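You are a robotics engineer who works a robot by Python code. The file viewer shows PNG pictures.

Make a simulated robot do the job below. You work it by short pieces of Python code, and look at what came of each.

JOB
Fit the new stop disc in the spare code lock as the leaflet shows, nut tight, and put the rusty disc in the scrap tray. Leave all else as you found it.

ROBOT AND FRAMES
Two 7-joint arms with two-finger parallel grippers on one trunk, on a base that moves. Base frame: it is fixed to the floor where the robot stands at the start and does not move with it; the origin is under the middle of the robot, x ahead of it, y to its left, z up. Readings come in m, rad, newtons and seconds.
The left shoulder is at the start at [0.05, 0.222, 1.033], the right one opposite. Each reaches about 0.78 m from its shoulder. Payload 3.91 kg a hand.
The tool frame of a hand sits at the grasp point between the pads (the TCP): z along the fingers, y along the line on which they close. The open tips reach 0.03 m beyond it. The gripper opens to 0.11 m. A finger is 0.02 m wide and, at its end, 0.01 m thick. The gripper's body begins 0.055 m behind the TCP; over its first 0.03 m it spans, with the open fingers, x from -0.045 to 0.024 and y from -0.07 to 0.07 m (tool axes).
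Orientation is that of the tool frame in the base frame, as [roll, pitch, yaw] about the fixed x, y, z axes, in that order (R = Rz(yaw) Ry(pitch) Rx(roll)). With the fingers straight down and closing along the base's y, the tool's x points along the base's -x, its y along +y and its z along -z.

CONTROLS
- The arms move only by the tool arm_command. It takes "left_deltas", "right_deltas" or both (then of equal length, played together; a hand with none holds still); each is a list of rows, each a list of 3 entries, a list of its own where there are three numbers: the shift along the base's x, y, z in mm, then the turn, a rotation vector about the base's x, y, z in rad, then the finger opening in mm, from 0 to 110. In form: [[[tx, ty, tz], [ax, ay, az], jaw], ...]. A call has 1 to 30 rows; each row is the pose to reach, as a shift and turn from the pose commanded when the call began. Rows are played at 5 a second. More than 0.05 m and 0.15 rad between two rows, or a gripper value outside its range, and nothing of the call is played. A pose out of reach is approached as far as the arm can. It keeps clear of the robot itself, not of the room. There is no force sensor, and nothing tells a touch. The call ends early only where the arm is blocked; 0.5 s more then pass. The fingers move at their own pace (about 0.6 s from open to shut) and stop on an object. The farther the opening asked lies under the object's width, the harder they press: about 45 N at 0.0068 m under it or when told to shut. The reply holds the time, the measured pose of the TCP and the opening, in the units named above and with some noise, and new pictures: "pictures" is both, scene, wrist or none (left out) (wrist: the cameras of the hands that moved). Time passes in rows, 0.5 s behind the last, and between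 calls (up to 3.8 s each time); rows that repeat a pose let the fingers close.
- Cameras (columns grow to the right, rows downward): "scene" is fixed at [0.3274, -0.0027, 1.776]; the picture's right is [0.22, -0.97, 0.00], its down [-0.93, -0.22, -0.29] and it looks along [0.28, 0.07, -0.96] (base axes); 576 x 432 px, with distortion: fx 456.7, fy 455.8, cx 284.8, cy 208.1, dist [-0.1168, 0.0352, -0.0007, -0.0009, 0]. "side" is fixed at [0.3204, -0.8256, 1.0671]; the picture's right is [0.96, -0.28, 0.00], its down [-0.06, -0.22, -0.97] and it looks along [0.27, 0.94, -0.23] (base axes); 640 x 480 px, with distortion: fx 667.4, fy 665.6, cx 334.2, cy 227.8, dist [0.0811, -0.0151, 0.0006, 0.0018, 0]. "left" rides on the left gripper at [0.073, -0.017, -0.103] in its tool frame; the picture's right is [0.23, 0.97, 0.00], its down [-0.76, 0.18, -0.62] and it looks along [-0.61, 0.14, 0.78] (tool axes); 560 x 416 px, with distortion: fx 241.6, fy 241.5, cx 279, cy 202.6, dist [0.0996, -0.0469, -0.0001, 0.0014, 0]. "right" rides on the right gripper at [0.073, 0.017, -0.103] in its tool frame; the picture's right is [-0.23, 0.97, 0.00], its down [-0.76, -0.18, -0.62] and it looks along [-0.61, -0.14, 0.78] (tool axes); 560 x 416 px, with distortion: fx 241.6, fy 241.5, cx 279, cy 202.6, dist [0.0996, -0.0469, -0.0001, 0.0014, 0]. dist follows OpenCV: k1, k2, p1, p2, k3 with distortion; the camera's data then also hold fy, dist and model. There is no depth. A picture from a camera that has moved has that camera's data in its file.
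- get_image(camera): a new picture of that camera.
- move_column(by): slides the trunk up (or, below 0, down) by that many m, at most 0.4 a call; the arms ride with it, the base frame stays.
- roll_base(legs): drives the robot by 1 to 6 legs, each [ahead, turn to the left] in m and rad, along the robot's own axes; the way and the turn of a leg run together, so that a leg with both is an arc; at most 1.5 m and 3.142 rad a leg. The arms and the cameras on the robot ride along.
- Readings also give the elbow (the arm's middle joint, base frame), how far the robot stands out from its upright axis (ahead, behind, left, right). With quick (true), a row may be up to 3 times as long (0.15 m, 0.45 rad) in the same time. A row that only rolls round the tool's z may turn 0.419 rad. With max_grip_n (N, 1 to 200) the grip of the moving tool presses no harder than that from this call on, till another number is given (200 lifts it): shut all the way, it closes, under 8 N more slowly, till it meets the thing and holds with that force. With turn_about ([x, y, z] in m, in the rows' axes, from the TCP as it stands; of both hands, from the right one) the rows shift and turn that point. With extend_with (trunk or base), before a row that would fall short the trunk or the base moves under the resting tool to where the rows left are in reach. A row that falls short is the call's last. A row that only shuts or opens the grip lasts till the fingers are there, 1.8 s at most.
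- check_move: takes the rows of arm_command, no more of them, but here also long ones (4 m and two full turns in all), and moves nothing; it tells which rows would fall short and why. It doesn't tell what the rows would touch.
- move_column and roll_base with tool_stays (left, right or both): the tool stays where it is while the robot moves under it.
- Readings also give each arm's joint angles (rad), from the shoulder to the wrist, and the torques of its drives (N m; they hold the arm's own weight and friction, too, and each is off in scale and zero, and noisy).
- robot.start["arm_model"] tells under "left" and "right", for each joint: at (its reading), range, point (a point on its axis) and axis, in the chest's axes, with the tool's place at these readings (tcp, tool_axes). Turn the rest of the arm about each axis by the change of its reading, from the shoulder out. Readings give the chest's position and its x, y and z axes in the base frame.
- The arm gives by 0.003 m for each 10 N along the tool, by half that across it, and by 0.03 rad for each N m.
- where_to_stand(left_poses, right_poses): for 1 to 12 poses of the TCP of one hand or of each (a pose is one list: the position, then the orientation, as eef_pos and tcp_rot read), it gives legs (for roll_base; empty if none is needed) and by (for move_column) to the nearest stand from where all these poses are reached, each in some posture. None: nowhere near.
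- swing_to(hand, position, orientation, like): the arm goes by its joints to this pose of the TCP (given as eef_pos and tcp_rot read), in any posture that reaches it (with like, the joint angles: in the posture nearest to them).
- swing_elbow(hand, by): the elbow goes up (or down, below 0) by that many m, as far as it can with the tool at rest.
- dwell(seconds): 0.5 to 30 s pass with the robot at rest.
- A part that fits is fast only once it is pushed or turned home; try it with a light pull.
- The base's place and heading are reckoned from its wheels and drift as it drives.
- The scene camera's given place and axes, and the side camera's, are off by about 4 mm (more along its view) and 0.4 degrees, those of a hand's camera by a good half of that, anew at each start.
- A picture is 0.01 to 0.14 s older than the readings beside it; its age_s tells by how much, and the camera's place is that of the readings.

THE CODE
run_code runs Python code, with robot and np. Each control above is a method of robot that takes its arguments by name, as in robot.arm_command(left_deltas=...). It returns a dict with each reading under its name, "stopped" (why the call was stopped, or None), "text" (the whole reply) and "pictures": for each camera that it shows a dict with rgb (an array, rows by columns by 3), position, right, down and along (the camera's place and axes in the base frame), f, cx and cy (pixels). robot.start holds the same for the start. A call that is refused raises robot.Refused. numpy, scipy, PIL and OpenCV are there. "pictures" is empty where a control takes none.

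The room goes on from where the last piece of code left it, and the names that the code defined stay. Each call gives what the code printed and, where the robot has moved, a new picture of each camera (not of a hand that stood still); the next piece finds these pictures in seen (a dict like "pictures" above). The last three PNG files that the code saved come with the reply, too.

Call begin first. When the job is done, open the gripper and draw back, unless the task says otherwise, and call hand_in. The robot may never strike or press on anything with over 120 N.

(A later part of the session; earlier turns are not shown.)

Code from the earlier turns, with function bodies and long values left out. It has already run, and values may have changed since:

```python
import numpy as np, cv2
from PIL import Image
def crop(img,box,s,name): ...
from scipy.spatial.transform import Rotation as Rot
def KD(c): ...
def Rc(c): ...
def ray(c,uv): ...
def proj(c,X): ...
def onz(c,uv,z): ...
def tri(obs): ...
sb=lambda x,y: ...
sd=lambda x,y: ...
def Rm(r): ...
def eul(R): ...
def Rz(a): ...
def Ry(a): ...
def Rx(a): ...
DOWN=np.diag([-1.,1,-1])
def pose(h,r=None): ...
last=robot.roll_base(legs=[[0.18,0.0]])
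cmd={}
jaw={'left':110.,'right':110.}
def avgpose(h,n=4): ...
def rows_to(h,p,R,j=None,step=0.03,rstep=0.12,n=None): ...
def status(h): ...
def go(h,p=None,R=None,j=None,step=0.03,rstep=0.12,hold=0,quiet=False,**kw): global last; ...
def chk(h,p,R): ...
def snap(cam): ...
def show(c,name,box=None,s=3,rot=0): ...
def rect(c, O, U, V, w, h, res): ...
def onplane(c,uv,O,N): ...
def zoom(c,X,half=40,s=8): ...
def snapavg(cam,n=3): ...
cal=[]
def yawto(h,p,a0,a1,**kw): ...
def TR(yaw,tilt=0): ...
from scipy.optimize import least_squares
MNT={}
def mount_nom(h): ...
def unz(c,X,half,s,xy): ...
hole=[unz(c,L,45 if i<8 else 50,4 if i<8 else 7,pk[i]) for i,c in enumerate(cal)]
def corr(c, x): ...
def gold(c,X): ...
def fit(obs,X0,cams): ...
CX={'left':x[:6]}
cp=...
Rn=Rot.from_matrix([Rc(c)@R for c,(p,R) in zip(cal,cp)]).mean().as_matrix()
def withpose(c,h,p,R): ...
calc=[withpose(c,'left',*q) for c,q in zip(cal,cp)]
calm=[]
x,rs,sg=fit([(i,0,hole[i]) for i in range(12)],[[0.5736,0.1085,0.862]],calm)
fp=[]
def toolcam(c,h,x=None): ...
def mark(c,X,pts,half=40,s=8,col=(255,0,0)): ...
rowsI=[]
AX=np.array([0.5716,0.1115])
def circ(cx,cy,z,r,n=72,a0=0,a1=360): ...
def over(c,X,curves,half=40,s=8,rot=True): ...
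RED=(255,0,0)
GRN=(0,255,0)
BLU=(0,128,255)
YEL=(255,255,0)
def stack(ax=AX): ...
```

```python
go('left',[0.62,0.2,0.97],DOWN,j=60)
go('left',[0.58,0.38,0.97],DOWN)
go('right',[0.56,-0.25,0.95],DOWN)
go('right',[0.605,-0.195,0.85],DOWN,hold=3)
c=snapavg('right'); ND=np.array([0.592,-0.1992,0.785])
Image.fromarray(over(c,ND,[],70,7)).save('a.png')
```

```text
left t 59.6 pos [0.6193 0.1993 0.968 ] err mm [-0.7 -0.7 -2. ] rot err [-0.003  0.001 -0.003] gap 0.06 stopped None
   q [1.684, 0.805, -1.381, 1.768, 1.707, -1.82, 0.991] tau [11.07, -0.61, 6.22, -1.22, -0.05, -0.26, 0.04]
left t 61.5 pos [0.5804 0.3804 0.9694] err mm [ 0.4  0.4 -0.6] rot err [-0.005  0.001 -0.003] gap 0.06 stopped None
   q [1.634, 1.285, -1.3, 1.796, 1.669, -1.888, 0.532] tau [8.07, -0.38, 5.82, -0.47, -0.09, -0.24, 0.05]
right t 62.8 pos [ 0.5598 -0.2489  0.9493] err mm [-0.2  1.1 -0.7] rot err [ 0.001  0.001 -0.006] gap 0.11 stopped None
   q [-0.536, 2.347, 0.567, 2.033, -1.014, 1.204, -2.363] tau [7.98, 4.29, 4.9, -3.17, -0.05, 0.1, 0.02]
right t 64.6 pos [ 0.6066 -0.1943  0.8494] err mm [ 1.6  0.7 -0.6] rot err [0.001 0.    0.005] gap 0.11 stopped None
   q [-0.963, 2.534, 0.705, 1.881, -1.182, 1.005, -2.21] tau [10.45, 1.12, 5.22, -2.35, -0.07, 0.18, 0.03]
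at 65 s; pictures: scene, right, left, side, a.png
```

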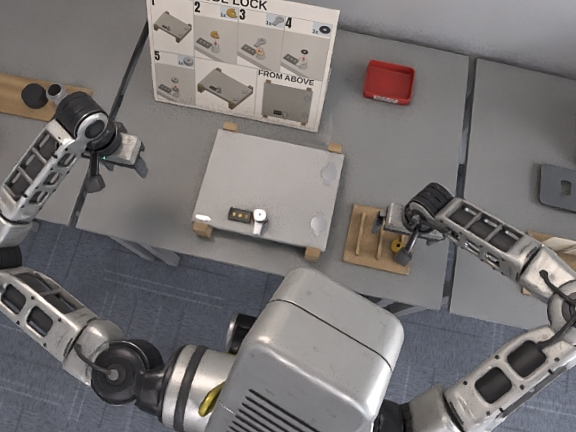

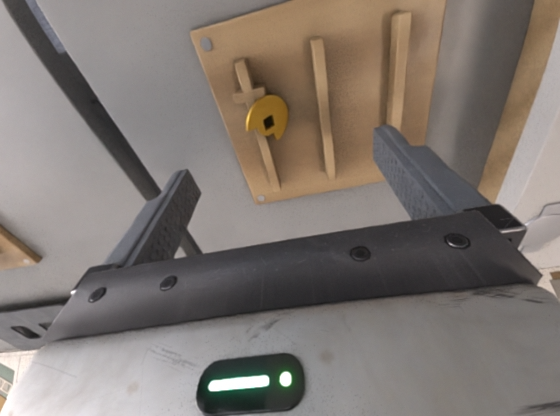

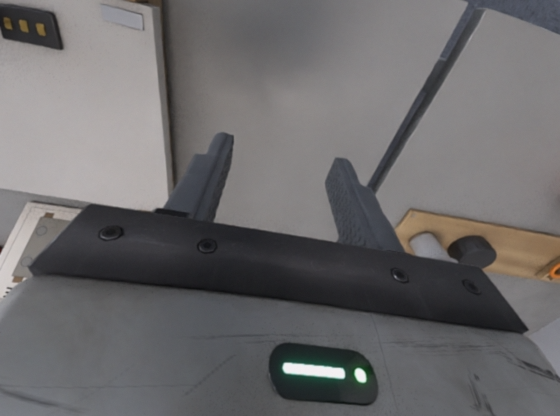

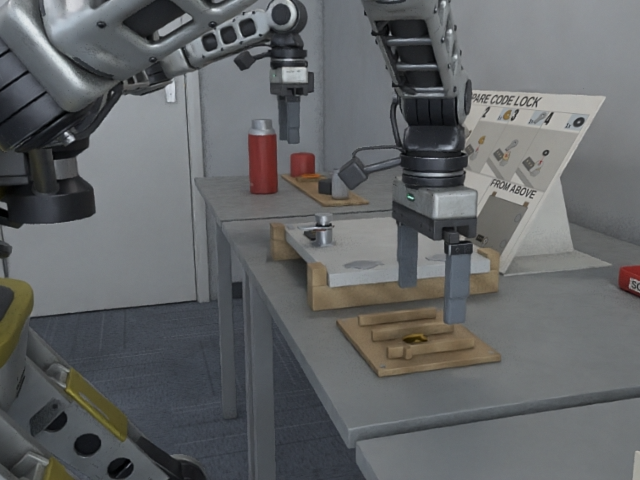

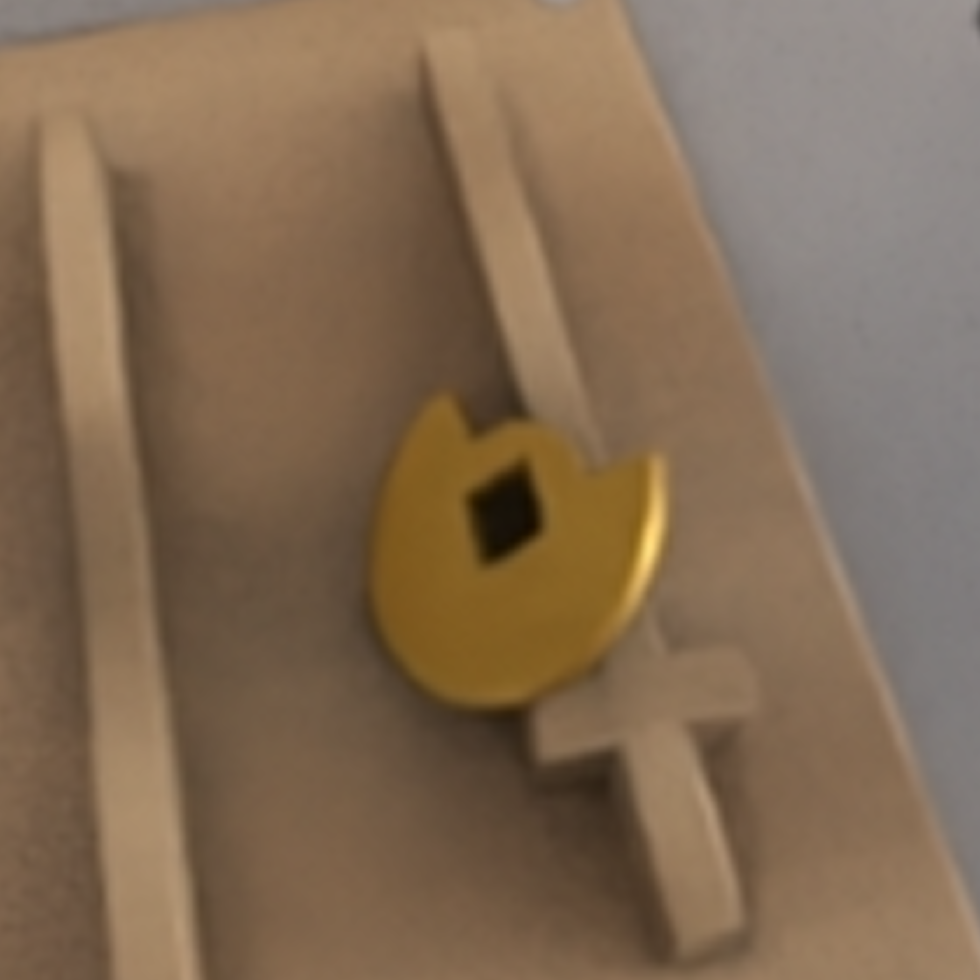

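```python
MNT['right']=(np.array([0.073,0.017,-0.103]),np.array([[-0.226,0.9741,0.0003],[-0.762,-0.1766,-0.623],[-0.6069,-0.141,0.7822]]))
def orth(M):
    U,S,Vt=np.linalg.svd(M); return U@Vt
for h in MNT: MNT[h]=(MNT[h][0],orth(MNT[h][1]))
def look(h,n=3):
    """picture with pose = mean of command, TCP reading and camera reading (no mount correction)"""
    c=snapavg(h,n); a=withpose(c,h,*cmd[h]); b=withpose(c,h,*pose(h))
    e=dict(c); e['position']=(c['position']+a['position']+b['position'])/3
    e['right'],e['down'],e['along']=Rot.from_matrix([Rc(c),Rc(a),Rc(b)]).mean().as_matrix()
    e['h']=h; e['cmd']=cmd[h]; e['meas']=pose(h); e['raw']=c; e['gap']=last[h+'_finger_gap']
    return e
dv=[look('right')]
go('right',[0.60,-0.2,0.90],DOWN)
r=robot.swing_elbow(hand='right',by=-0.08); last=r; status('right')
for yw,tl,p in [(0,30,[0.595,-0.195,0.84]),(-50,0,[0.60,-0.205,0.85]),(-100,0,[0.59,-0.205,0.85]),(-180,0,[0.58,-0.195,0.85])]:
    ok=go('right',p,TR(yw,tl),hold=3)
    if not ok: break
    dv.append(look('right'))
Image.fromarray(np.vstack([np.hstack([over(c,ND,[],45,7) for c in dv[i:i+2]]) for i in (1,3)])).save('a.png')
```

```text
right t 65.5 pos [ 0.5995 -0.2007  0.9011] err mm [-0.5 -0.7  1.1] rot err [0.001 0.    0.005] gap 0.11 stopped None
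   q [-0.84, 2.484, 0.737, 1.906, -1.101, 1.119, -2.255] tau [9.07, 2.84, 5.33, -3.39, 0.03, 0.19, -0.01]
right t 66.6 pos [ 0.5995 -0.2008  0.9013] err mm [-0.5 -0.8  1.3] rot err [-0.002 -0.     0.005] gap 0.11 stopped None
   q [-1.131, 2.325, 1.138, 1.904, -1.321, 1.382, -2.152] tau [10.18, 1.92, 5.75, -1.65, 0.05, 0.12, 0.04]
right t 68.2 pos [ 0.5941 -0.1962  0.8407] err mm [-0.9 -1.2  0.7] rot err [-0.005 -0.    -0.   ] gap 0.11 stopped None
   q [-1.03, 2.334, 0.737, 2.299, -2.183, 0.984, -1.471] tau [8.93, 1.58, 4.87, -0.8, -0.3, 0.23, 0.0]
right t 70.7 pos [ 0.6007 -0.2055  0.8494] err mm [ 0.7 -0.5 -0.6] rot err [0.002 0.002 0.001] gap 0.11 stopped None
   q [-1.072, 2.398, 0.874, 1.902, -1.311, 1.147, -1.302] tau [10.01, 2.39, 5.49, -1.55, -0.07, 0.15, 0.03]
right t 73.0 pos [ 0.5903 -0.2055  0.8505] err mm [ 0.3 -0.5  0.5] rot err [-0.     0.004  0.001] gap 0.11 stopped None
   q [-0.998, 2.419, 0.785, 1.95, -1.281, 1.086, -0.415] tau [8.97, 2.28, 5.38, -1.93, -0.03, 0.19, -0.06]
right t 76.1 pos [ 0.5806 -0.1962  0.8491] err mm [ 0.6 -1.2 -0.9] rot err [-0.001 -0.002  0.002] gap 0.11 stopped None
   q [-0.944, 2.471, 0.717, 1.993, -1.25, 1.014, 1.012] tau [9.75, 1.57, 5.3, -2.07, 0.0, 0.17, -0.02]
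at 76 s; pictures: scene, right, side, a.png
```

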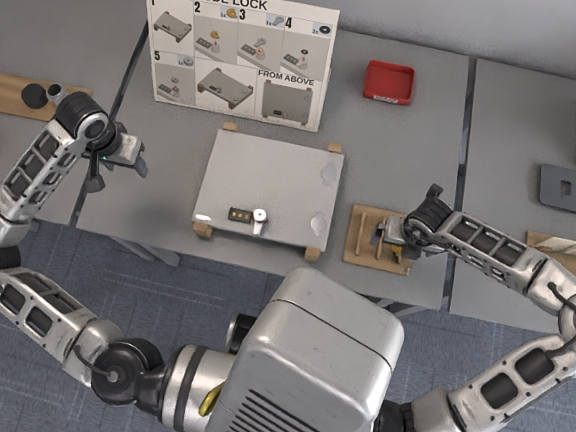

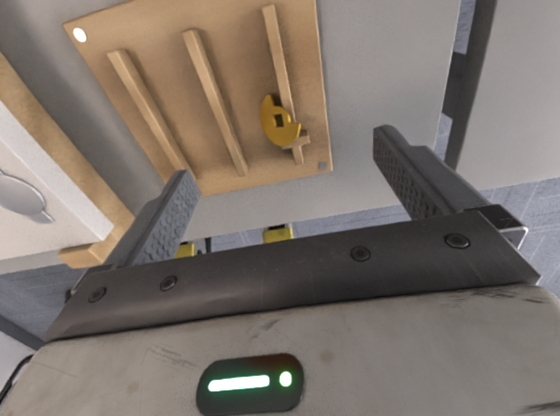

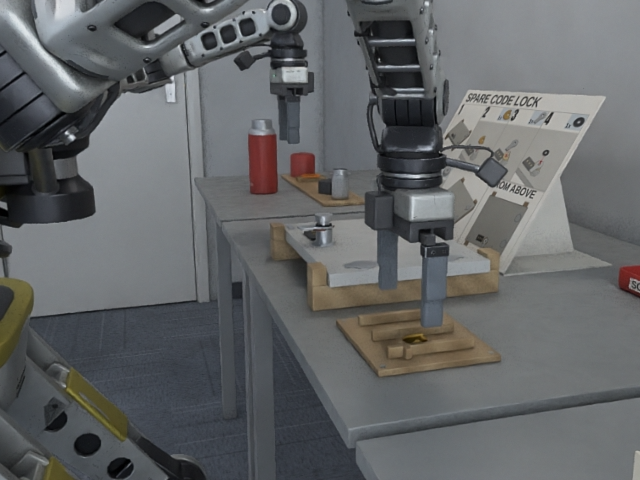

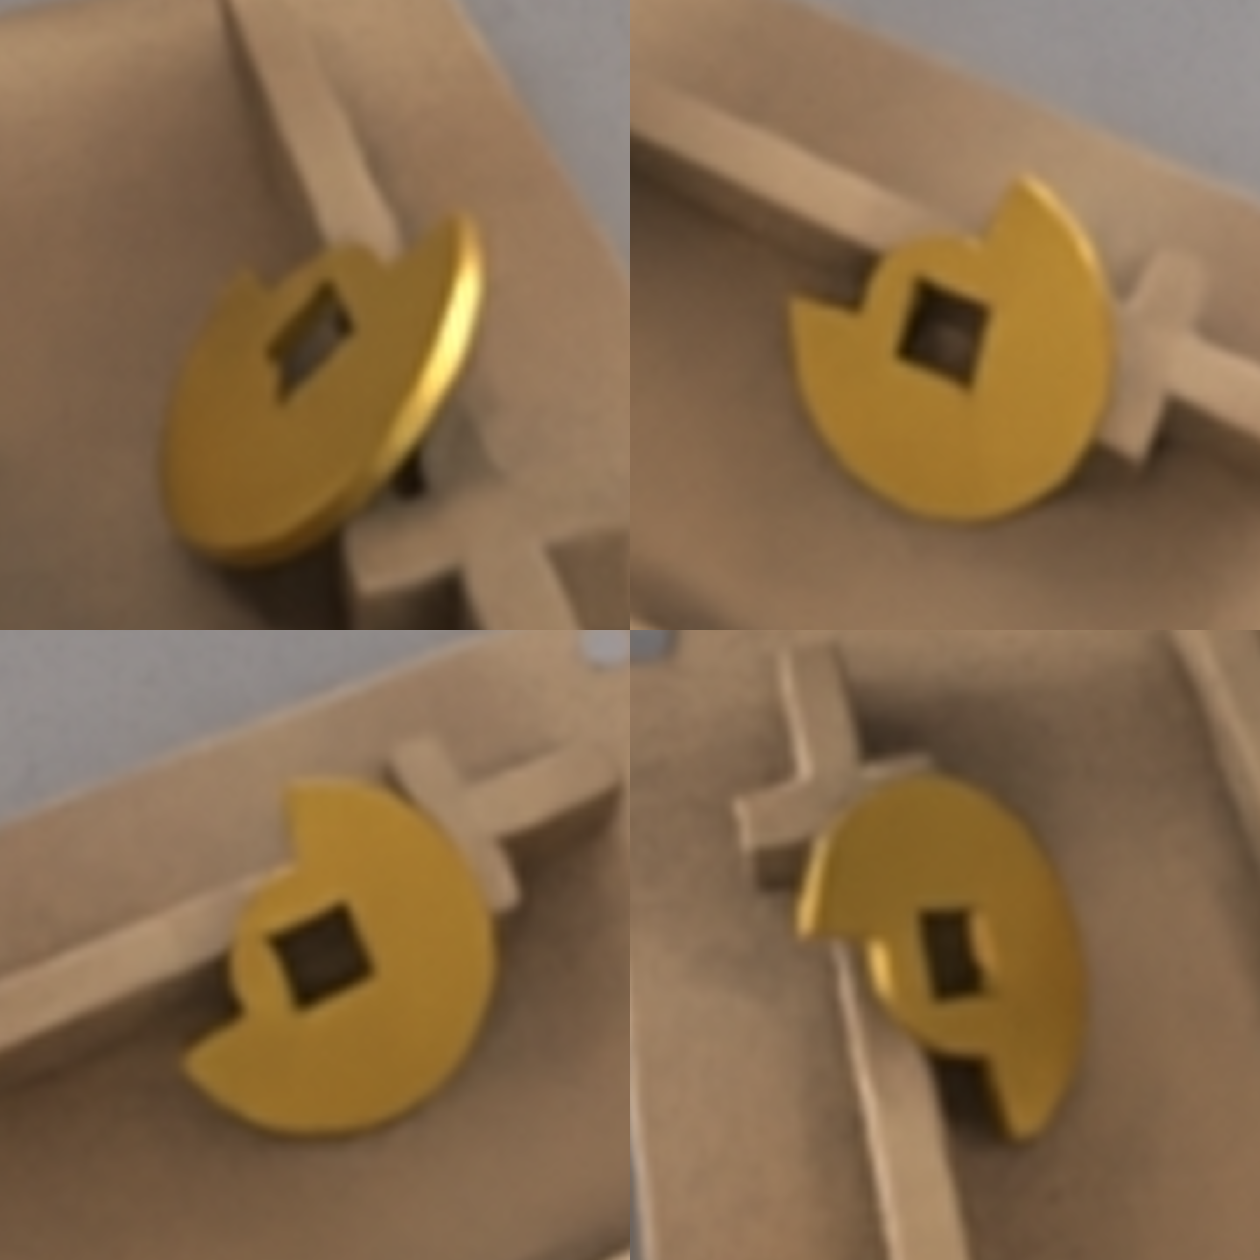

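```python
go('right',[0.58,-0.15,0.92],TR(-180))
calR=[]
for yw,tl,p in [(-180,0,[0.56,0.1115,0.905]),(-255,0,[0.570,0.125,0.905]),(-255,35,[0.572,0.1115,0.875]),(-215,0,[0.565,0.1115,0.895]),(-130,0,[0.563,0.10,0.90]),(-80,0,[0.573,0.10,0.90]),(-30,0,[0.58,0.105,0.90]),(10,0,[0.585,0.1115,0.90]),(10,35,[0.572,0.1115,0.875])]:
    ok=go('right',p,TR(yw,tl),hold=3)
    if not ok: break
    calR.append(look('right'))
NT=np.array([*AX,0.8576])
Image.fromarray(np.vstack([np.hstack([zoom(c,NT,25,8)[0] for c in calR[i:i+3]]) for i in (0,3,6)])).save('a.png')
```

```text
right t 77.1 pos [ 0.581  -0.1494  0.9214] err mm [1.  0.6 1.4] rot err [-0.001 -0.002  0.004] gap 0.11 stopped None
   q [-0.888, 2.536, 0.92, 1.948, -1.11, 1.199, 1.063] tau [9.41, 1.5, 5.17, -3.56, -0.07, 0.09, -0.05]
right t 78.0 pos [ 0.5774 -0.1062  0.9178] err mm [  17.4 -217.7   12.8] rot err [-0.001 -0.003  0.004] gap 0.11 stopped None
   q [-1.15, 2.564, 1.251, 1.913, -1.265, 1.382, 1.243] tau [10.06, 0.75, 5.68, -2.45, 0.0, 0.08, -0.01]
right t 79.0 pos [ 0.5774 -0.1049  0.9177] err mm [   7.4 -229.9   12.7] rot err [ 0.006 -0.006  1.013] gap 0.11 stopped None
   q [-1.161, 2.56, 1.255, 1.916, -1.272, 1.377, 1.543] tau [10.54, 0.91, 6.0, -2.19, -0.01, 0.19, 0.15]
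right t 81.1 pos [ 0.5805 -0.1186  0.8891] err mm [   8.5 -230.1   14.1] rot err [ 0.155 -0.563  0.826] gap 0.11 stopped None
   q [-1.18, 2.297, 1.021, 1.874, -0.794, 0.941, 0.941] tau [9.99, 1.99, 6.49, -1.28, 0.26, -0.01, 0.07]
right t 83.4 pos [ 0.5737 -0.1193  0.909 ] err mm [   8.7 -230.8   14. ] rot err [ 0.007 -0.001  1.015] gap 0.11 stopped None
   q [-1.023, 2.566, 1.066, 1.951, -1.194, 1.246, 0.787] tau [9.89, 0.35, 5.64, -2.45, 0.03, 0.1, 0.07]
right t 86.7 pos [ 0.5707 -0.1298  0.9126] err mm [   7.7 -229.8   12.6] rot err [-0.001  0.004  1.008] gap 0.11 stopped None
   q [-1.04, 2.517, 1.103, 1.97, -1.216, 1.295, -0.693] tau [9.91, 1.66, 5.74, -2.38, -0.01, 0.17, 0.08]
right t 89.0 pos [ 0.5802 -0.1298  0.9132] err mm [   7.2 -229.8   13.2] rot err [-0.002  0.004  1.011] gap 0.11 stopped None
   q [-1.061, 2.529, 1.121, 1.927, -1.222, 1.316, -1.588] tau [10.24, 0.1, 5.78, -2.33, 0.01, 0.17, 0.09]
right t 91.3 pos [ 0.5882 -0.1254  0.9122] err mm [   8.2 -230.4   12.2] rot err [-0.006  0.001  1.015] gap 0.11 stopped None
   q [-1.089, 2.545, 1.143, 1.895, -1.236, 1.326, -2.464] tau [10.06, 0.43, 5.87, -2.27, 0.01, 0.17, 0.09]
right t 92.7 pos [ 0.59   -0.1189  0.9114] err mm [   5.  -230.4   11.4] rot err [-0.008 -0.009  0.893] gap 0.11 stopped None
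   q [-1.159, 2.541, 1.229, 1.883, -1.286, 1.377, -3.014] tau [10.1, 0.12, 6.38, -2.45, -0.06, 0.25, 0.03]
right t 94.6 pos [ 0.5761 -0.1191  0.8865] err mm [   4.1 -230.6   11.5] rot err [-0.51  -0.095  0.725] gap 0.11 stopped None
   q [-1.03, 2.471, 0.96, 2.386, -2.149, 1.089, -2.323] tau [8.3, 0.79, 5.22, -1.97, -0.34, 0.2, -0.02]
at 95 s; pictures: scene, right, side, a.png
```

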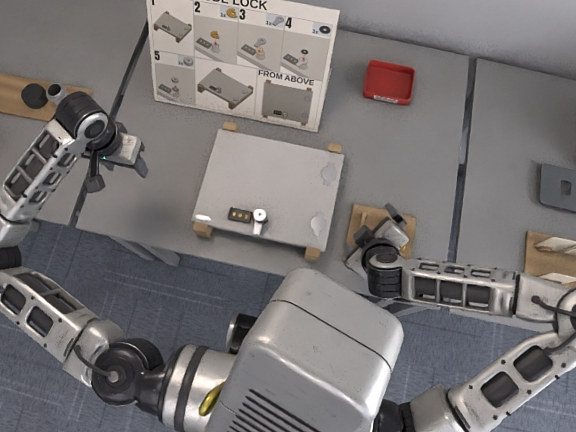

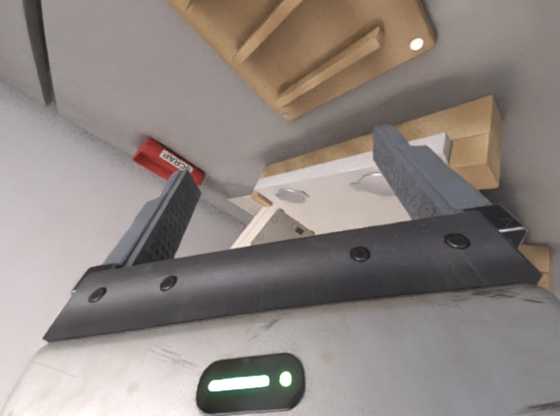

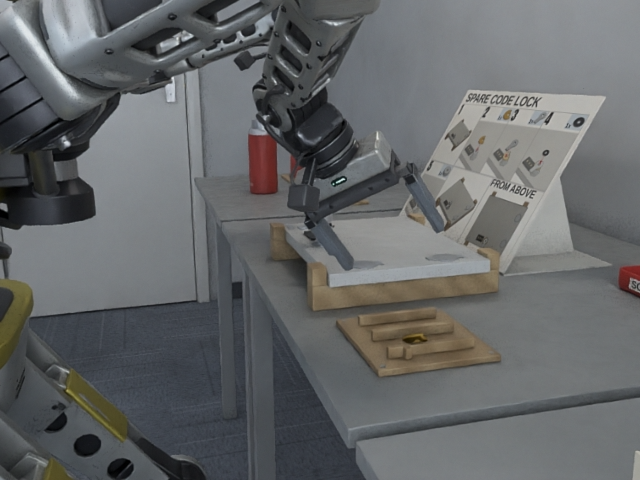

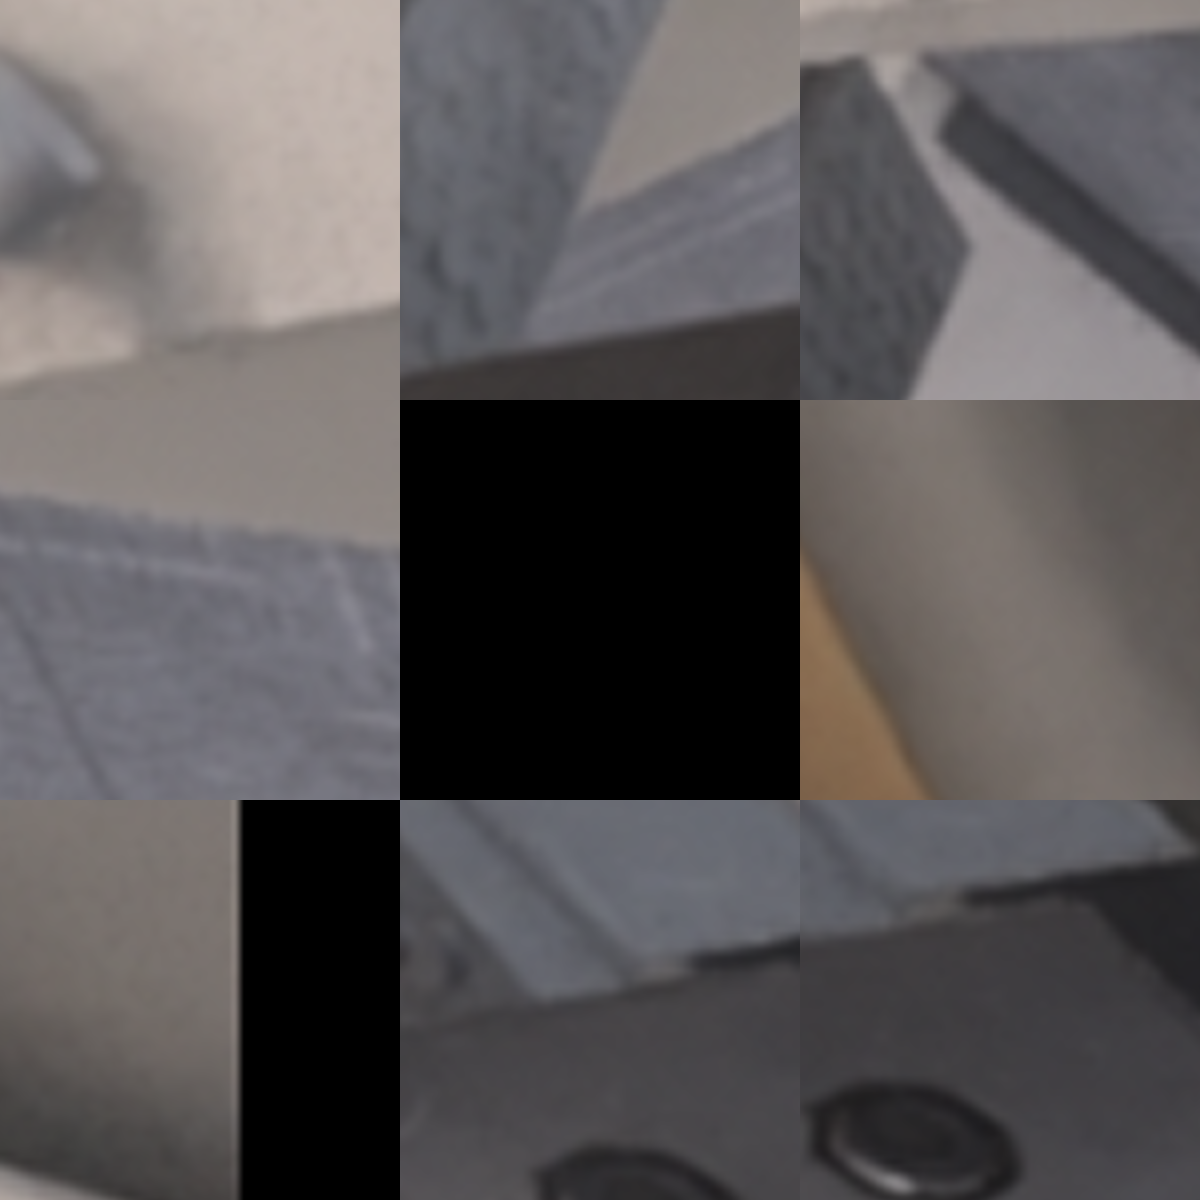

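```python
print(last['text'])
class Short(Exception): pass
def play(h,rows,**kw):
    global last
    last=robot.arm_command(**{h+'_deltas':rows},**kw)
    p0,R0=cmd[h]
    cmd[h]=(p0+np.array(rows[-1][0])/1000,Rot.from_rotvec(rows[-1][1]).as_matrix()@R0)
    p,R=pose(h)
    e=np.linalg.norm(p-cmd[h][0]); er=np.linalg.norm(Rot.from_matrix(R@cmd[h][1].T).as_rotvec())
    first=last['text'].split('\n')
    extra=[l for l in first if not any(l.startswith(k) for k in ('time_s','left_','right_','trunk travel','robot x','stands out','chest '))]
    if extra: print('NOTE',extra)
    if last['stopped'] or e>0.012 or er>0.12 or any('short' in l for l in extra):
        status(h); cmd[h]=pose(h); raise Short(last['text'])
def go(h,p=None,R=None,j=None,step=0.03,rstep=0.12,hold=0,quiet=False,**kw):
    p=cmd[h][0] if p is None else np.array(p,float); R=cmd[h][1] if R is None else R
    if j is not None: jaw[h]=float(j)
    while True:
        rows=rows_to(h,p,R,None,step,rstep)
        done=len(rows)+hold<=30
        if done: rows=rows+[rows[-1]]*hold
        else: rows=rows[:min(30,len(rows)-1)]
        play(h,rows,**kw)
        if done: break
    if not quiet: status(h)
    return True
cmd['right']=pose('right')
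go('right',[0.57,-0.22,1.0],TR(20))
last=robot.swing_to(hand='right',position=[0.57,-0.25,1.02],orientation=eul(DOWN).tolist(),like=[1.5,0.9,-1.3,1.9,1.5,-1.8,0.9])
cmd['right']=(np.array([0.57,-0.25,1.02]),DOWN); print(last['text'])
```

```text
time_s: 94.6
left_eef_pos: [0.5807, 0.3791, 0.9698]
left_tcp_rot: [-3.14, -0.001, -3.141]
left_finger_gap: 0.06
left_joint angles: [1.679, 1.285, -1.353, 1.794, 1.679, -1.878, 0.532]
left_joint torques: [8.24, -0.25, 5.68, -0.75, 0.01, -0.17, 0.01]
left_elbow: [0.3341, 0.5032, 1.0708]
right_eef_pos: [0.5761, -0.1191, 0.8865]
right_tcp_rot: [-2.633, 0.369, -1.981]
right_finger_gap: 0.11
right_joint angles: [-1.03, 2.471, 0.96, 2.386, -2.149, 1.089, -2.323]
right_joint torques: [8.3, 0.79, 5.22, -1.97, -0.34, 0.2, -0.02]
right_elbow: [0.4453, -0.398, 1.1687]
right joints allow a turn about the tool's z of: [5.411, -0.698]
trunk travel left (down, up): [-0.298, 0.185]
robot x, y, heading: [0.1817, -0.0022, -0.002]
stands out: [0.466, 0.293, 0.565, 0.465]
chest position: [0.1793, 0.0004, 1.0552]
chest axes: [[1.0, -0.0049, 0.0], [0.0049, 1.0, 0.0], [0.0, 0.0, 1.0]]
NOTE ["right joints allow a turn about the tool's z of: [5.76, -0.524]"]
right t 96.7 pos [ 0.5687 -0.2197  1.003 ] err mm [-1.3  0.3  3. ] rot err [-0.002  0.004 -0.001] gap 0.11 stopped None
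   q [-0.77, 2.286, 1.042, 1.923, -1.066, 1.522, -2.576] tau [8.25, 3.86, 5.55, -3.73, -0.05, 0.24, 0.09]
time_s: 102.3
left_eef_pos: [0.5806, 0.3791, 0.9699]
left_tcp_rot: [-3.14, -0.001, -3.141]
left_finger_gap: 0.06
left_joint angles: [1.707, 1.285, -1.382, 1.792, 1.686, -1.873, 0.532]
left_joint torques: [7.45, -0.38, 5.77, -0.75, 0.0, -0.22, 0.06]
left_elbow: [0.333, 0.503, 1.0705]
right_eef_pos: [0.5703, -0.249, 1.0202]
right_tcp_rot: [-3.14, 0.002, -3.14]
right_finger_gap: 0.11
right_joint angles: [1.855, 0.986, -1.388, 1.888, 1.864, -1.913, 0.962]
right_joint torques: [8.74, -1.27, 6.21, -1.73, 0.01, 0.15, -0.04]
right_elbow: [0.4002, -0.4628, 1.1069]
trunk travel left (down, up): [-0.298, 0.185]
robot x, y, heading: [0.1817, -0.0022, -0.002]
stands out: [0.445, 0.293, 0.564, 0.525]
chest position: [0.1801, 0.0009, 1.053]
chest axes: [[1.0, -0.005, 0.0002], [0.005, 1.0, 0.0], [-0.0002, 0.0, 1.0]]
at 102 s; pictures: scene, right, side
```

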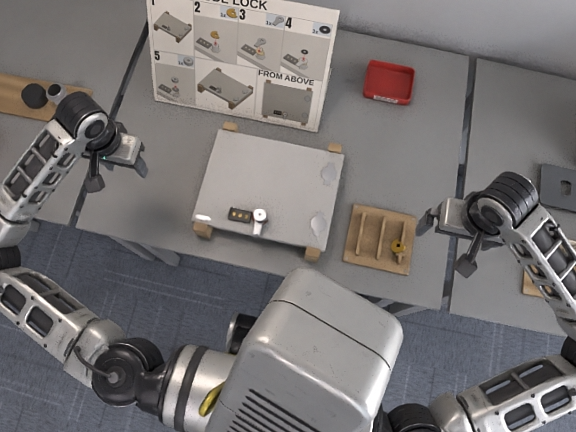

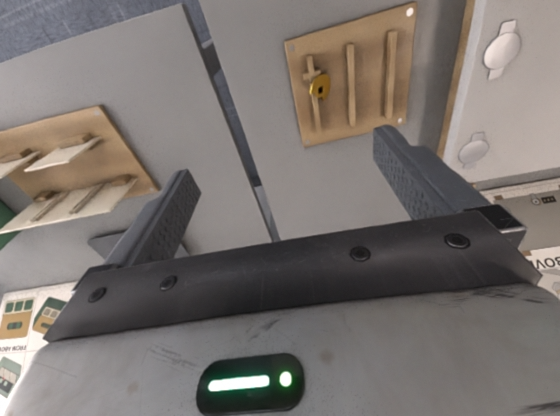

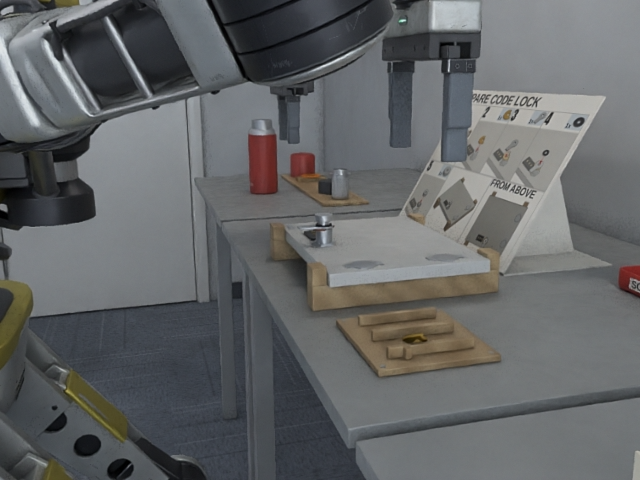

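```python
go('right',[0.58,-0.05,0.94],DOWN)
calR=[]
for yw,tl,p in [(0,0,[0.585,0.1115,0.90]),(-45,0,[0.58,0.105,0.895]),(45,0,[0.58,0.12,0.90]),(90,0,[0.572,0.125,0.90]),(90,40,[0.572,0.1115,0.872]),(45,35,[0.572,0.1115,0.875]),(135,0,[0.565,0.12,0.895]),(180,0,[0.56,0.1115,0.90]),(235,0,[0.565,0.10,0.90])]:
    go('right',p,TR(yw,tl),hold=3)
    calR.append(look('right'))
Image.fromarray(np.vstack([np.hstack([zoom(c,NT,25,8)[0] for c in calR[i:i+3]]) for i in (0,3,6)])).save('a.png')
```

```text
NOTE ["right joints allow a turn about the tool's z of: [2.269, -4.363]"]
right t 104.3 pos [ 0.5792 -0.0485  0.9372] err mm [-0.8  1.5 -2.8] rot err [-0.002 -0.     0.001] gap 0.11 stopped None
   q [1.772, 0.422, -1.564, 1.792, 1.768, -1.618, 1.37] tau [10.59, 0.49, 6.69, -1.21, -0.06, 0.29, 0.02]
NOTE ["right joints allow a turn about the tool's z of: [1.571, -4.363]"]
right t 106.1 pos [0.5863 0.112  0.9006] err mm [1.3 0.5 0.6] rot err [ 0.001 -0.002  0.002] gap 0.11 stopped None
   q [1.693, -0.113, -1.604, 1.307, 1.7, -1.557, 1.412] tau [10.76, 0.7, 6.31, -1.08, -0.06, 0.24, 0.07]
NOTE ["right joints allow a turn about the tool's z of: [1.047, -5.236]"]
right t 108.2 pos [0.5807 0.1059 0.8945] err mm [ 0.7  0.9 -0.5] rot err [-0.002  0.    -0.003] gap 0.11 stopped None
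   q [1.717, -0.089, -1.639, 1.358, 1.728, -1.524, 2.222] tau [11.06, 1.29, 6.3, -1.13, -0.02, 0.18, -0.05]
NOTE ["right joints allow a turn about the tool's z of: [2.618, -3.491]"]
right t 112.0 pos [0.5818 0.1198 0.9003] err mm [ 1.8 -0.2  0.3] rot err [-0.001  0.002  0.002] gap 0.11 stopped None
   q [1.684, -0.136, -1.588, 1.297, 1.688, -1.569, 0.639] tau [11.25, 0.39, 6.3, -1.06, -0.01, 0.1, 0.06]
NOTE ["right joints allow a turn about the tool's z of: [3.142, -2.793]"]
right t 114.0 pos [0.5725 0.124  0.9007] err mm [ 0.5 -1.   0.7] rot err [-0.     0.004  0.003] gap 0.11 stopped None
   q [1.67, -0.148, -1.567, 1.307, 1.672, -1.587, -0.12] tau [11.15, 1.36, 6.44, -1.25, -0.05, 0.16, 0.09]
NOTE ["right joints allow a turn about the tool's z of: [3.142, -2.793]"]
right t 115.9 pos [0.5714 0.1105 0.8722] err mm [-0.6 -1.   0.2] rot err [ 0.003 -0.003 -0.001] gap 0.11 stopped None
   q [1.337, 0.3, -1.445, 1.756, 1.473, -0.974, -0.175] tau [11.41, -1.24, 7.1, 1.05, 0.09, 0.71, 0.09]
NOTE ["right joints allow a turn about the tool's z of: [2.793, -5.061]"]
right t 118.0 pos [0.5736 0.1115 0.875 ] err mm [1.6 0.  0. ] rot err [ 0.003 -0.005  0.001] gap 0.11 stopped None
   q [1.417, 0.168, -1.508, 1.916, 0.932, -1.3, 0.995] tau [9.93, -0.24, 6.81, 0.88, -0.32, 0.56, -0.02]
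NOTE ["right joints allow a turn about the tool's z of: [3.84, -2.094]"]
right t 121.5 pos [0.5651 0.1205 0.894 ] err mm [ 0.1  0.5 -1. ] rot err [0.003 0.    0.001] gap 0.11 stopped None
   q [1.616, -0.131, -1.524, 1.36, 1.607, -1.618, -0.869] tau [10.56, 0.59, 6.37, -0.08, -0.05, 0.09, 0.12]
NOTE ["right joints allow a turn about the tool's z of: [4.887, -1.222]"]
right t 123.6 pos [0.5613 0.1123 0.9   ] err mm [1.3 0.8 0. ] rot err [-0.001 -0.     0.003] gap 0.11 stopped None
   q [1.607, -0.099, -1.515, 1.414, 1.6, -1.628, -1.632] tau [10.79, 0.07, 6.6, -0.77, -0.03, 0.16, 0.04]
NOTE ["right joints allow a turn about the tool's z of: [5.585, -0.349]"]
right t 125.9 pos [0.5652 0.0988 0.8996] err mm [ 0.2 -1.2 -0.4] rot err [-0.     0.001 -0.001] gap 0.11 stopped None
   q [1.585, -0.063, -1.487, 1.44, 1.576, -1.656, -2.604] tau [11.12, -0.1, 6.35, -0.61, -0.03, 0.17, 0.08]
at 126 s; pictures: scene, right, side, a.png
```

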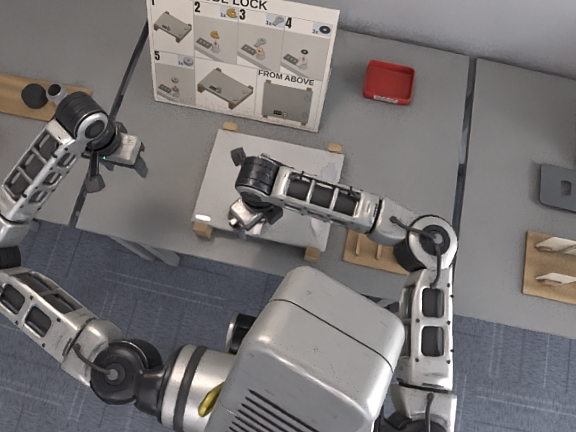

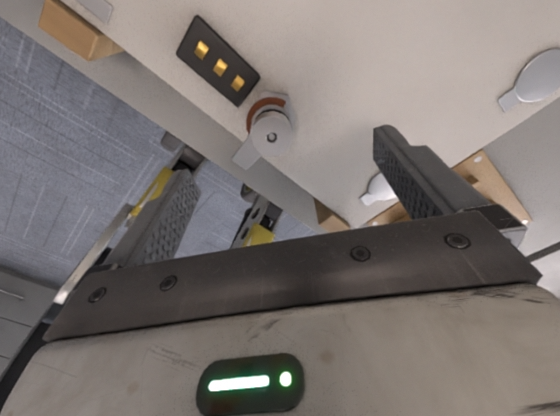

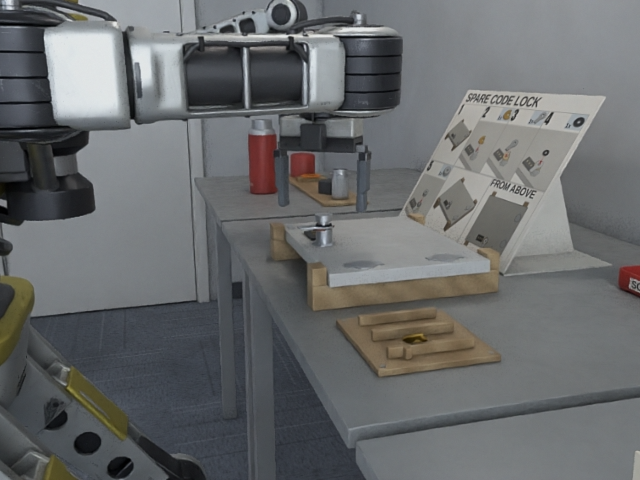

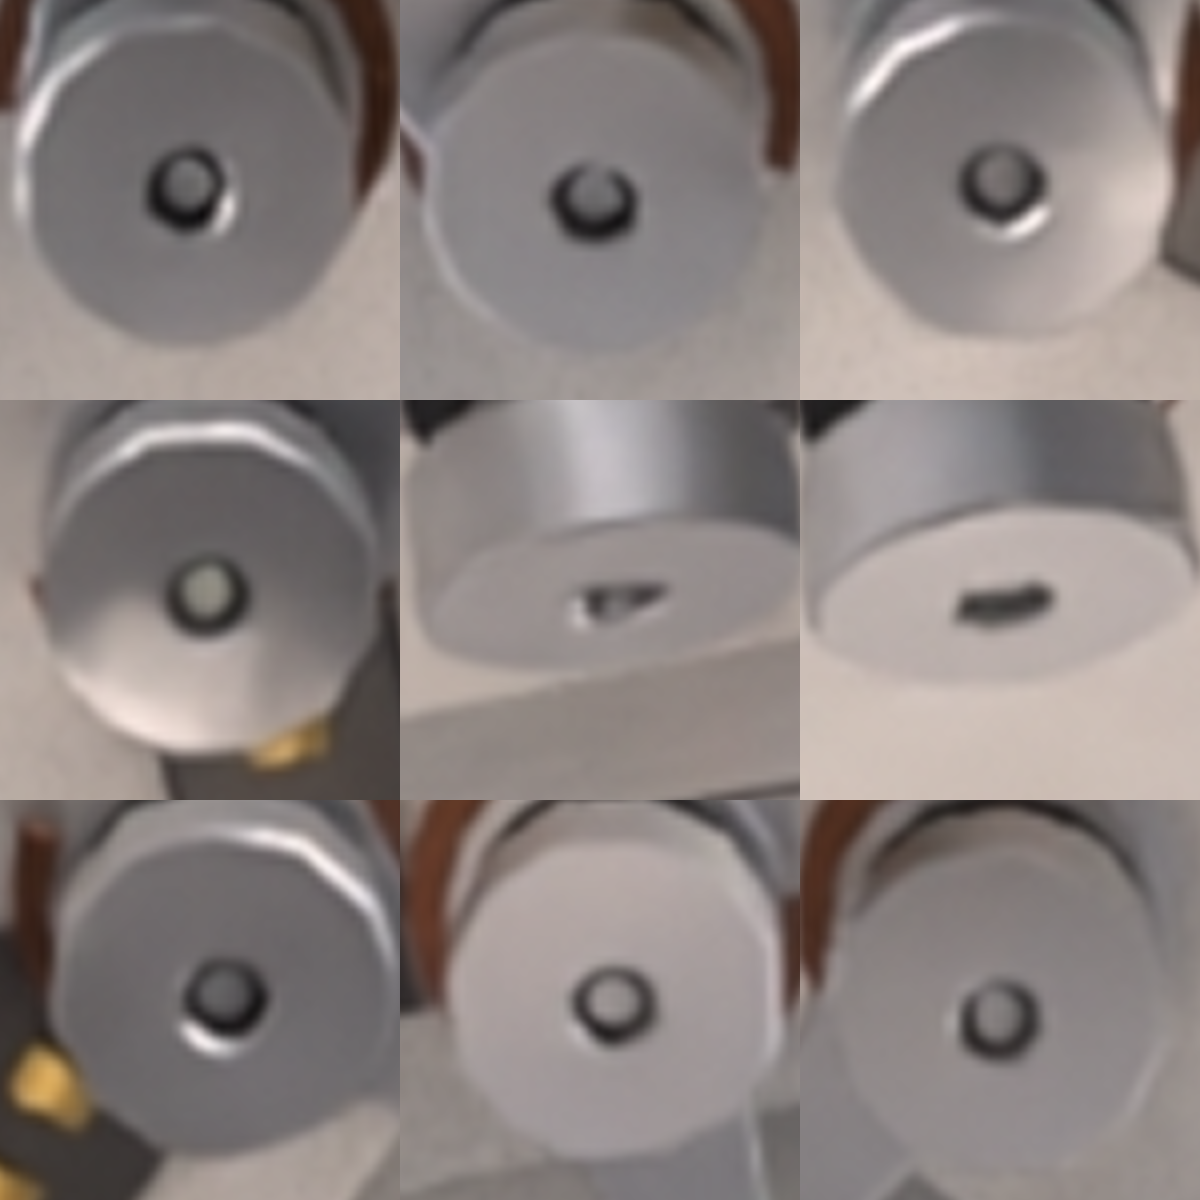

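```python
import builtins
_print=builtins.print
def print(*a,**k):
    if a and a[0]=='NOTE' and all('joints allow' in l for l in a[1]): return
    _print(*a,**k)
pk=[(188,190),(194,201),(203,184),(207,196),(218,201),(205,205),(225,199),(213,206),(199,220)]
holeR=[unz(c,NT,25,8,pk[i]) for i,c in enumerate(calR)]
x,rs,sg=fit([(i,0,holeR[i]) for i in range(9)],[NT],calR)
print(x,sg);print(rs.T); CX['right']=x[:6]; NTR=x[6:9]
go('right',[0.60,0.07,0.91],TR(120),quiet=True)
go('right',[0.66,0.06,0.89],DOWN)
fpR=[]
for j in (110,70,30,0):
    go('right',j=j,hold=5,quiet=True); c=snapavg('right'); fpR.append((last['right_finger_gap'],c))
rowsI=[]
for sgn in (-1,1):
    ims=[]
    for g,c in fpR:
        t=toolcam(c,'right')
        ims.append(mark(t,[0,sgn*g/2,0.025],[[0.01,sgn*g/2,0.03],[-0.01,sgn*g/2,0.03],[0.01,sgn*(g/2+0.01),0.03],[0.01,sgn*g/2,0.0],[-0.01,sgn*g/2,0.0]],30,6))
    rowsI.append(np.hstack(ims))
Image.fromarray(np.vstack(rowsI)).save('a.png')
```

```text
Traceback (most recent call last):
  File "code21", line 10, in <module>
    print(x,sg);print(rs.T); CX['right']=x[:6]; NTR=x[6:9]
    ~~~~~^^^^^^
  File "code21", line 5, in print
    if a and a[0]=='NOTE' and all('joints allow' in l for l in a[1]): return
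             ^^^^^^^^^^^^
ValueError: The truth value of an array with more than one element is ambiguous. Use a.any() or a.all()
at 126 s; pictures: none, as the robot has not moved
```

```python
def print(*a,**k):
    if a and isinstance(a[0],str) and a[0]=='NOTE' and all('joints allow' in l for l in a[1]): return
    _print(*a,**k)
print(x,sg);print(rs.T); CX['right']=x[:6]; NTR=x[6:9]
go('right',[0.60,0.07,0.91],TR(120),quiet=True)
go('right',[0.66,0.06,0.89],DOWN)
fpR=[]
for j in (110,70,30,0):
    go('right',j=j,hold=5,quiet=True); c=snapavg('right'); fpR.append((last['right_finger_gap'],c))
rowsI=[]
for sgn in (-1,1):
    ims=[]
    for g,c in fpR:
        t=toolcam(c,'right')
        ims.append(mark(t,[0,sgn*g/2,0.025],[[0.01,sgn*g/2,0.03],[-0.01,sgn*g/2,0.03],[0.01,sgn*(g/2+0.01),0.03],[0.01,sgn*g/2,0.0],[-0.01,sgn*g/2,0.0]],30,6))
    rowsI.append(np.hstack(ims))
Image.fromarray(np.vstack(rowsI)).save('a.png')
```

```text
[-0.0002  0.001  -0.0007  0.      0.0012  0.0017  0.5708  0.1108  0.8591] [0.0006 0.001  0.0022 0.0038 0.0037 0.0038 0.0001 0.0001 0.0006]
[[ 0.3934 -0.4003 -0.0906  0.6073 -0.2687 -0.1008 -0.8124  0.5749  0.1753]
 [-0.0568  0.1253  0.0249 -0.3692  0.3464 -0.3009  0.3685  0.1473 -0.2751]]
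right t 133.8 pos [0.6618 0.0606 0.8898] err mm [ 1.8  0.6 -0.2] rot err [-0.003 -0.002 -0.004] gap 0.11 stopped None
   q [1.623, -0.03, -1.567, 1.126, 1.616, -1.597, 1.155] tau [12.23, 0.95, 5.87, -0.52, -0.06, 0.22, 0.07]
at 140 s; pictures: scene, right, side, a.png
```

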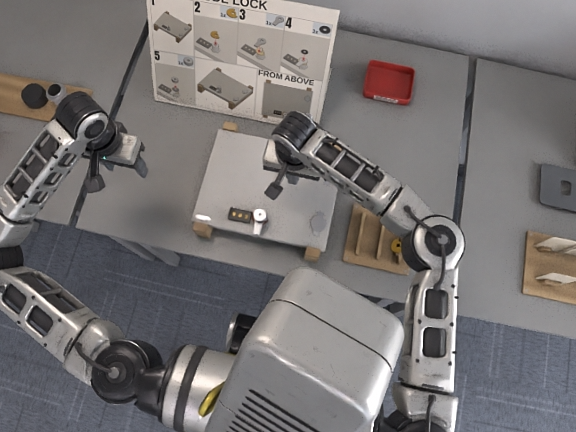

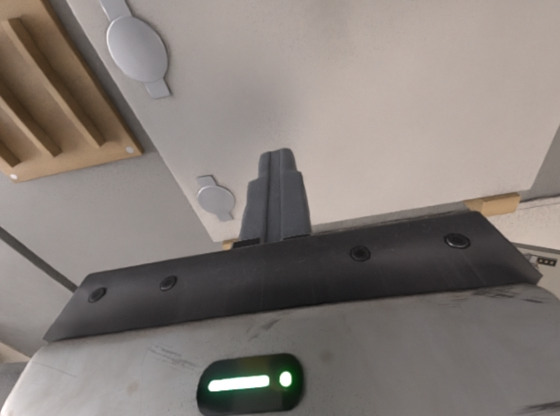

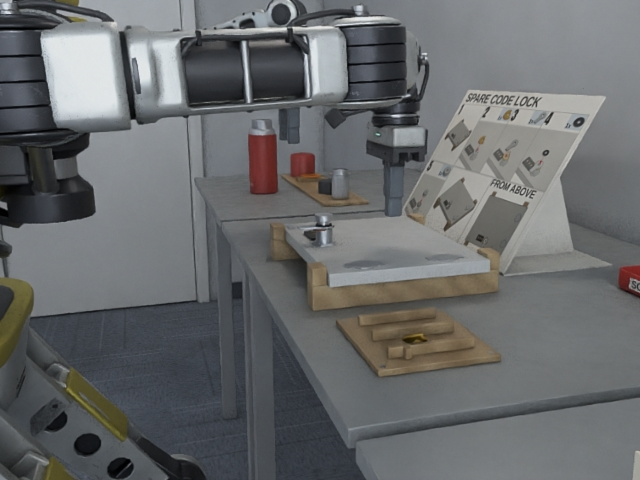

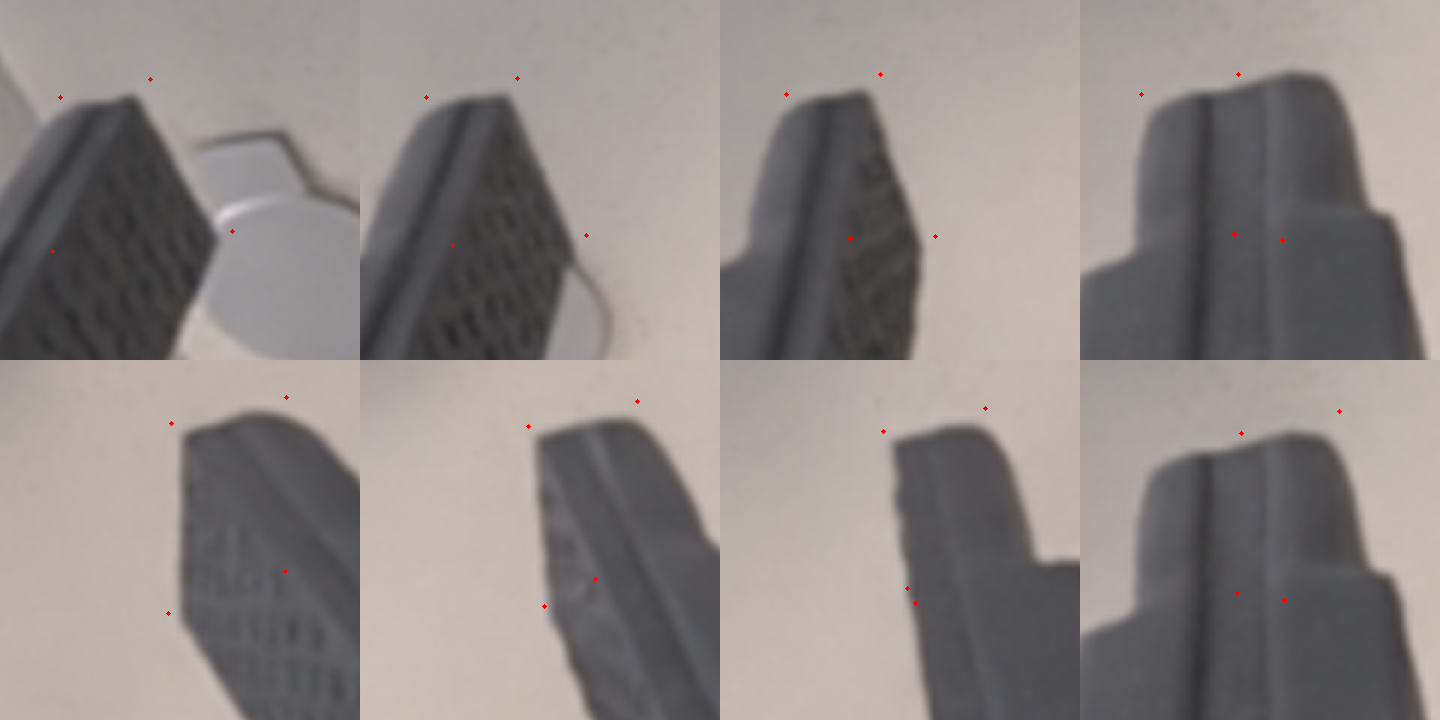

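```python
fo=[]
def addf(h,fpl,k,sgn,sx,xy):
    g,c=fpl[k]; t=toolcam(c,h); fo.append((h,c,g,sgn,sx,unz(t,[0,sgn*g/2,0.025],30,6,xy)))
for a_ in [(0,-1,1,(188,65)),(0,-1,-1,(190,245)),(1,-1,1,(192,66)),(2,-1,1,(194,73)),(0,1,1,(220,85)),(0,1,-1,(141,235)),(1,1,1,(218,85)),(1,1,-1,(150,238)),(2,1,1,(218,83)),(2,1,-1,(166,245))]: addf('left',fp,*a_)
for a_ in [(0,-1,1,(136,95)),(0,-1,-1,(217,240)),(1,-1,1,(147,94)),(2,-1,1,(146,90)),(2,-1,-1,(201,248)),(0,1,1,(183,76)),(0,1,-1,(181,258)),(1,1,1,(176,78)),(2,1,1,(172,80))]: addf('right',fpR,*a_)
def resj(x):
    X={'left':x[:6],'right':x[6:12]}; N=x[12:15]; dN=x[15:18]; w,dy,zt=x[18:21]
    out=[x[:3]/0.0025*.5,x[3:6]/0.004*.5,x[6:9]/0.0025*.5,x[9:12]/0.004*.5,(dN-[0.0003,0,0.0004])/np.array([0.001,0.001,0.0004])*0.5]
    for c,uv in zip(calm,hole): out.append(proj(corr(c,X['left']),N+dN)[0]-uv)
    for c,uv in zip(calR,holeR): out.append(proj(corr(c,X['right']),N)[0]-uv)
    for h,c,g,sgn,sx,uv in fo: out.append(1.5*(proj(toolcam(c,h,X[h]),[sx*w,sgn*(g/2+dy),zt])[0]-uv))
    return np.concatenate(out)
s=least_squares(resj,np.concatenate([CX['left'],CX['right'],NTR,np.zeros(3),[0.01,0.001,0.03]]),x_scale=0.001)
x=s.x; print(x*1000); print(np.sqrt(np.diag(np.linalg.inv(s.jac.T@s.jac)*0.2))*1000); print(np.round(s.fun[15:],1))
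CX['left']=x[:6];CX['right']=x[6:12]; NTR=x[12:15]; NTL=NTR+x[15:18]
```

```text
[ -1.5386   3.5695  -1.0326   3.6729  -0.3588  -2.4218  -0.0216   0.8619  -1.2347  -0.5846   1.8038   1.4213 570.7555 110.812  858.6792   0.7967   0.7025
  -0.1084   9.6282   1.0187  28.0963]
[0.415  0.617  0.5821 2.9948 2.5354 1.3566 0.4468 0.6206 0.5861 3.1803 2.7302 1.4301 0.0984 0.1028 0.3609 0.1309 0.1378 0.1969 0.054  0.0957 0.492 ]
[ 0.5  0.  -0.2 -0.   0.1 -0.5  0.4  0.7  0.5 -0.8  0.5 -0.4  0.6  0.  -0.3  0.5  0.1  0.5 -0.9  1.1  0.2 -0.1  0.1 -1.1  0.2 -0.1 -0.7  0.1 -0.3  0.1  0.4
 -0.2 -0.6  0.  -0.4 -0.6 -1.1  0.6  0.2  0.3 -0.2 -0.2 -0.1 -0.1 -0.2  1.1 -0.4  0.3  0.1 -0.1  0.1  0.4 -0.7  0.1 -0.1  0.  -0.4  0.   0.8 -0.4 -0.  -1.4
  0.3 -0.1  0.1  0.2 -0.5 -0.1  0.7  0.   0.3 -0.5  0.1 -0.1 -0.3  0.1  0.9 -0.1  0.1  0.7]
at 140 s; pictures: none, as the robot has not moved
```

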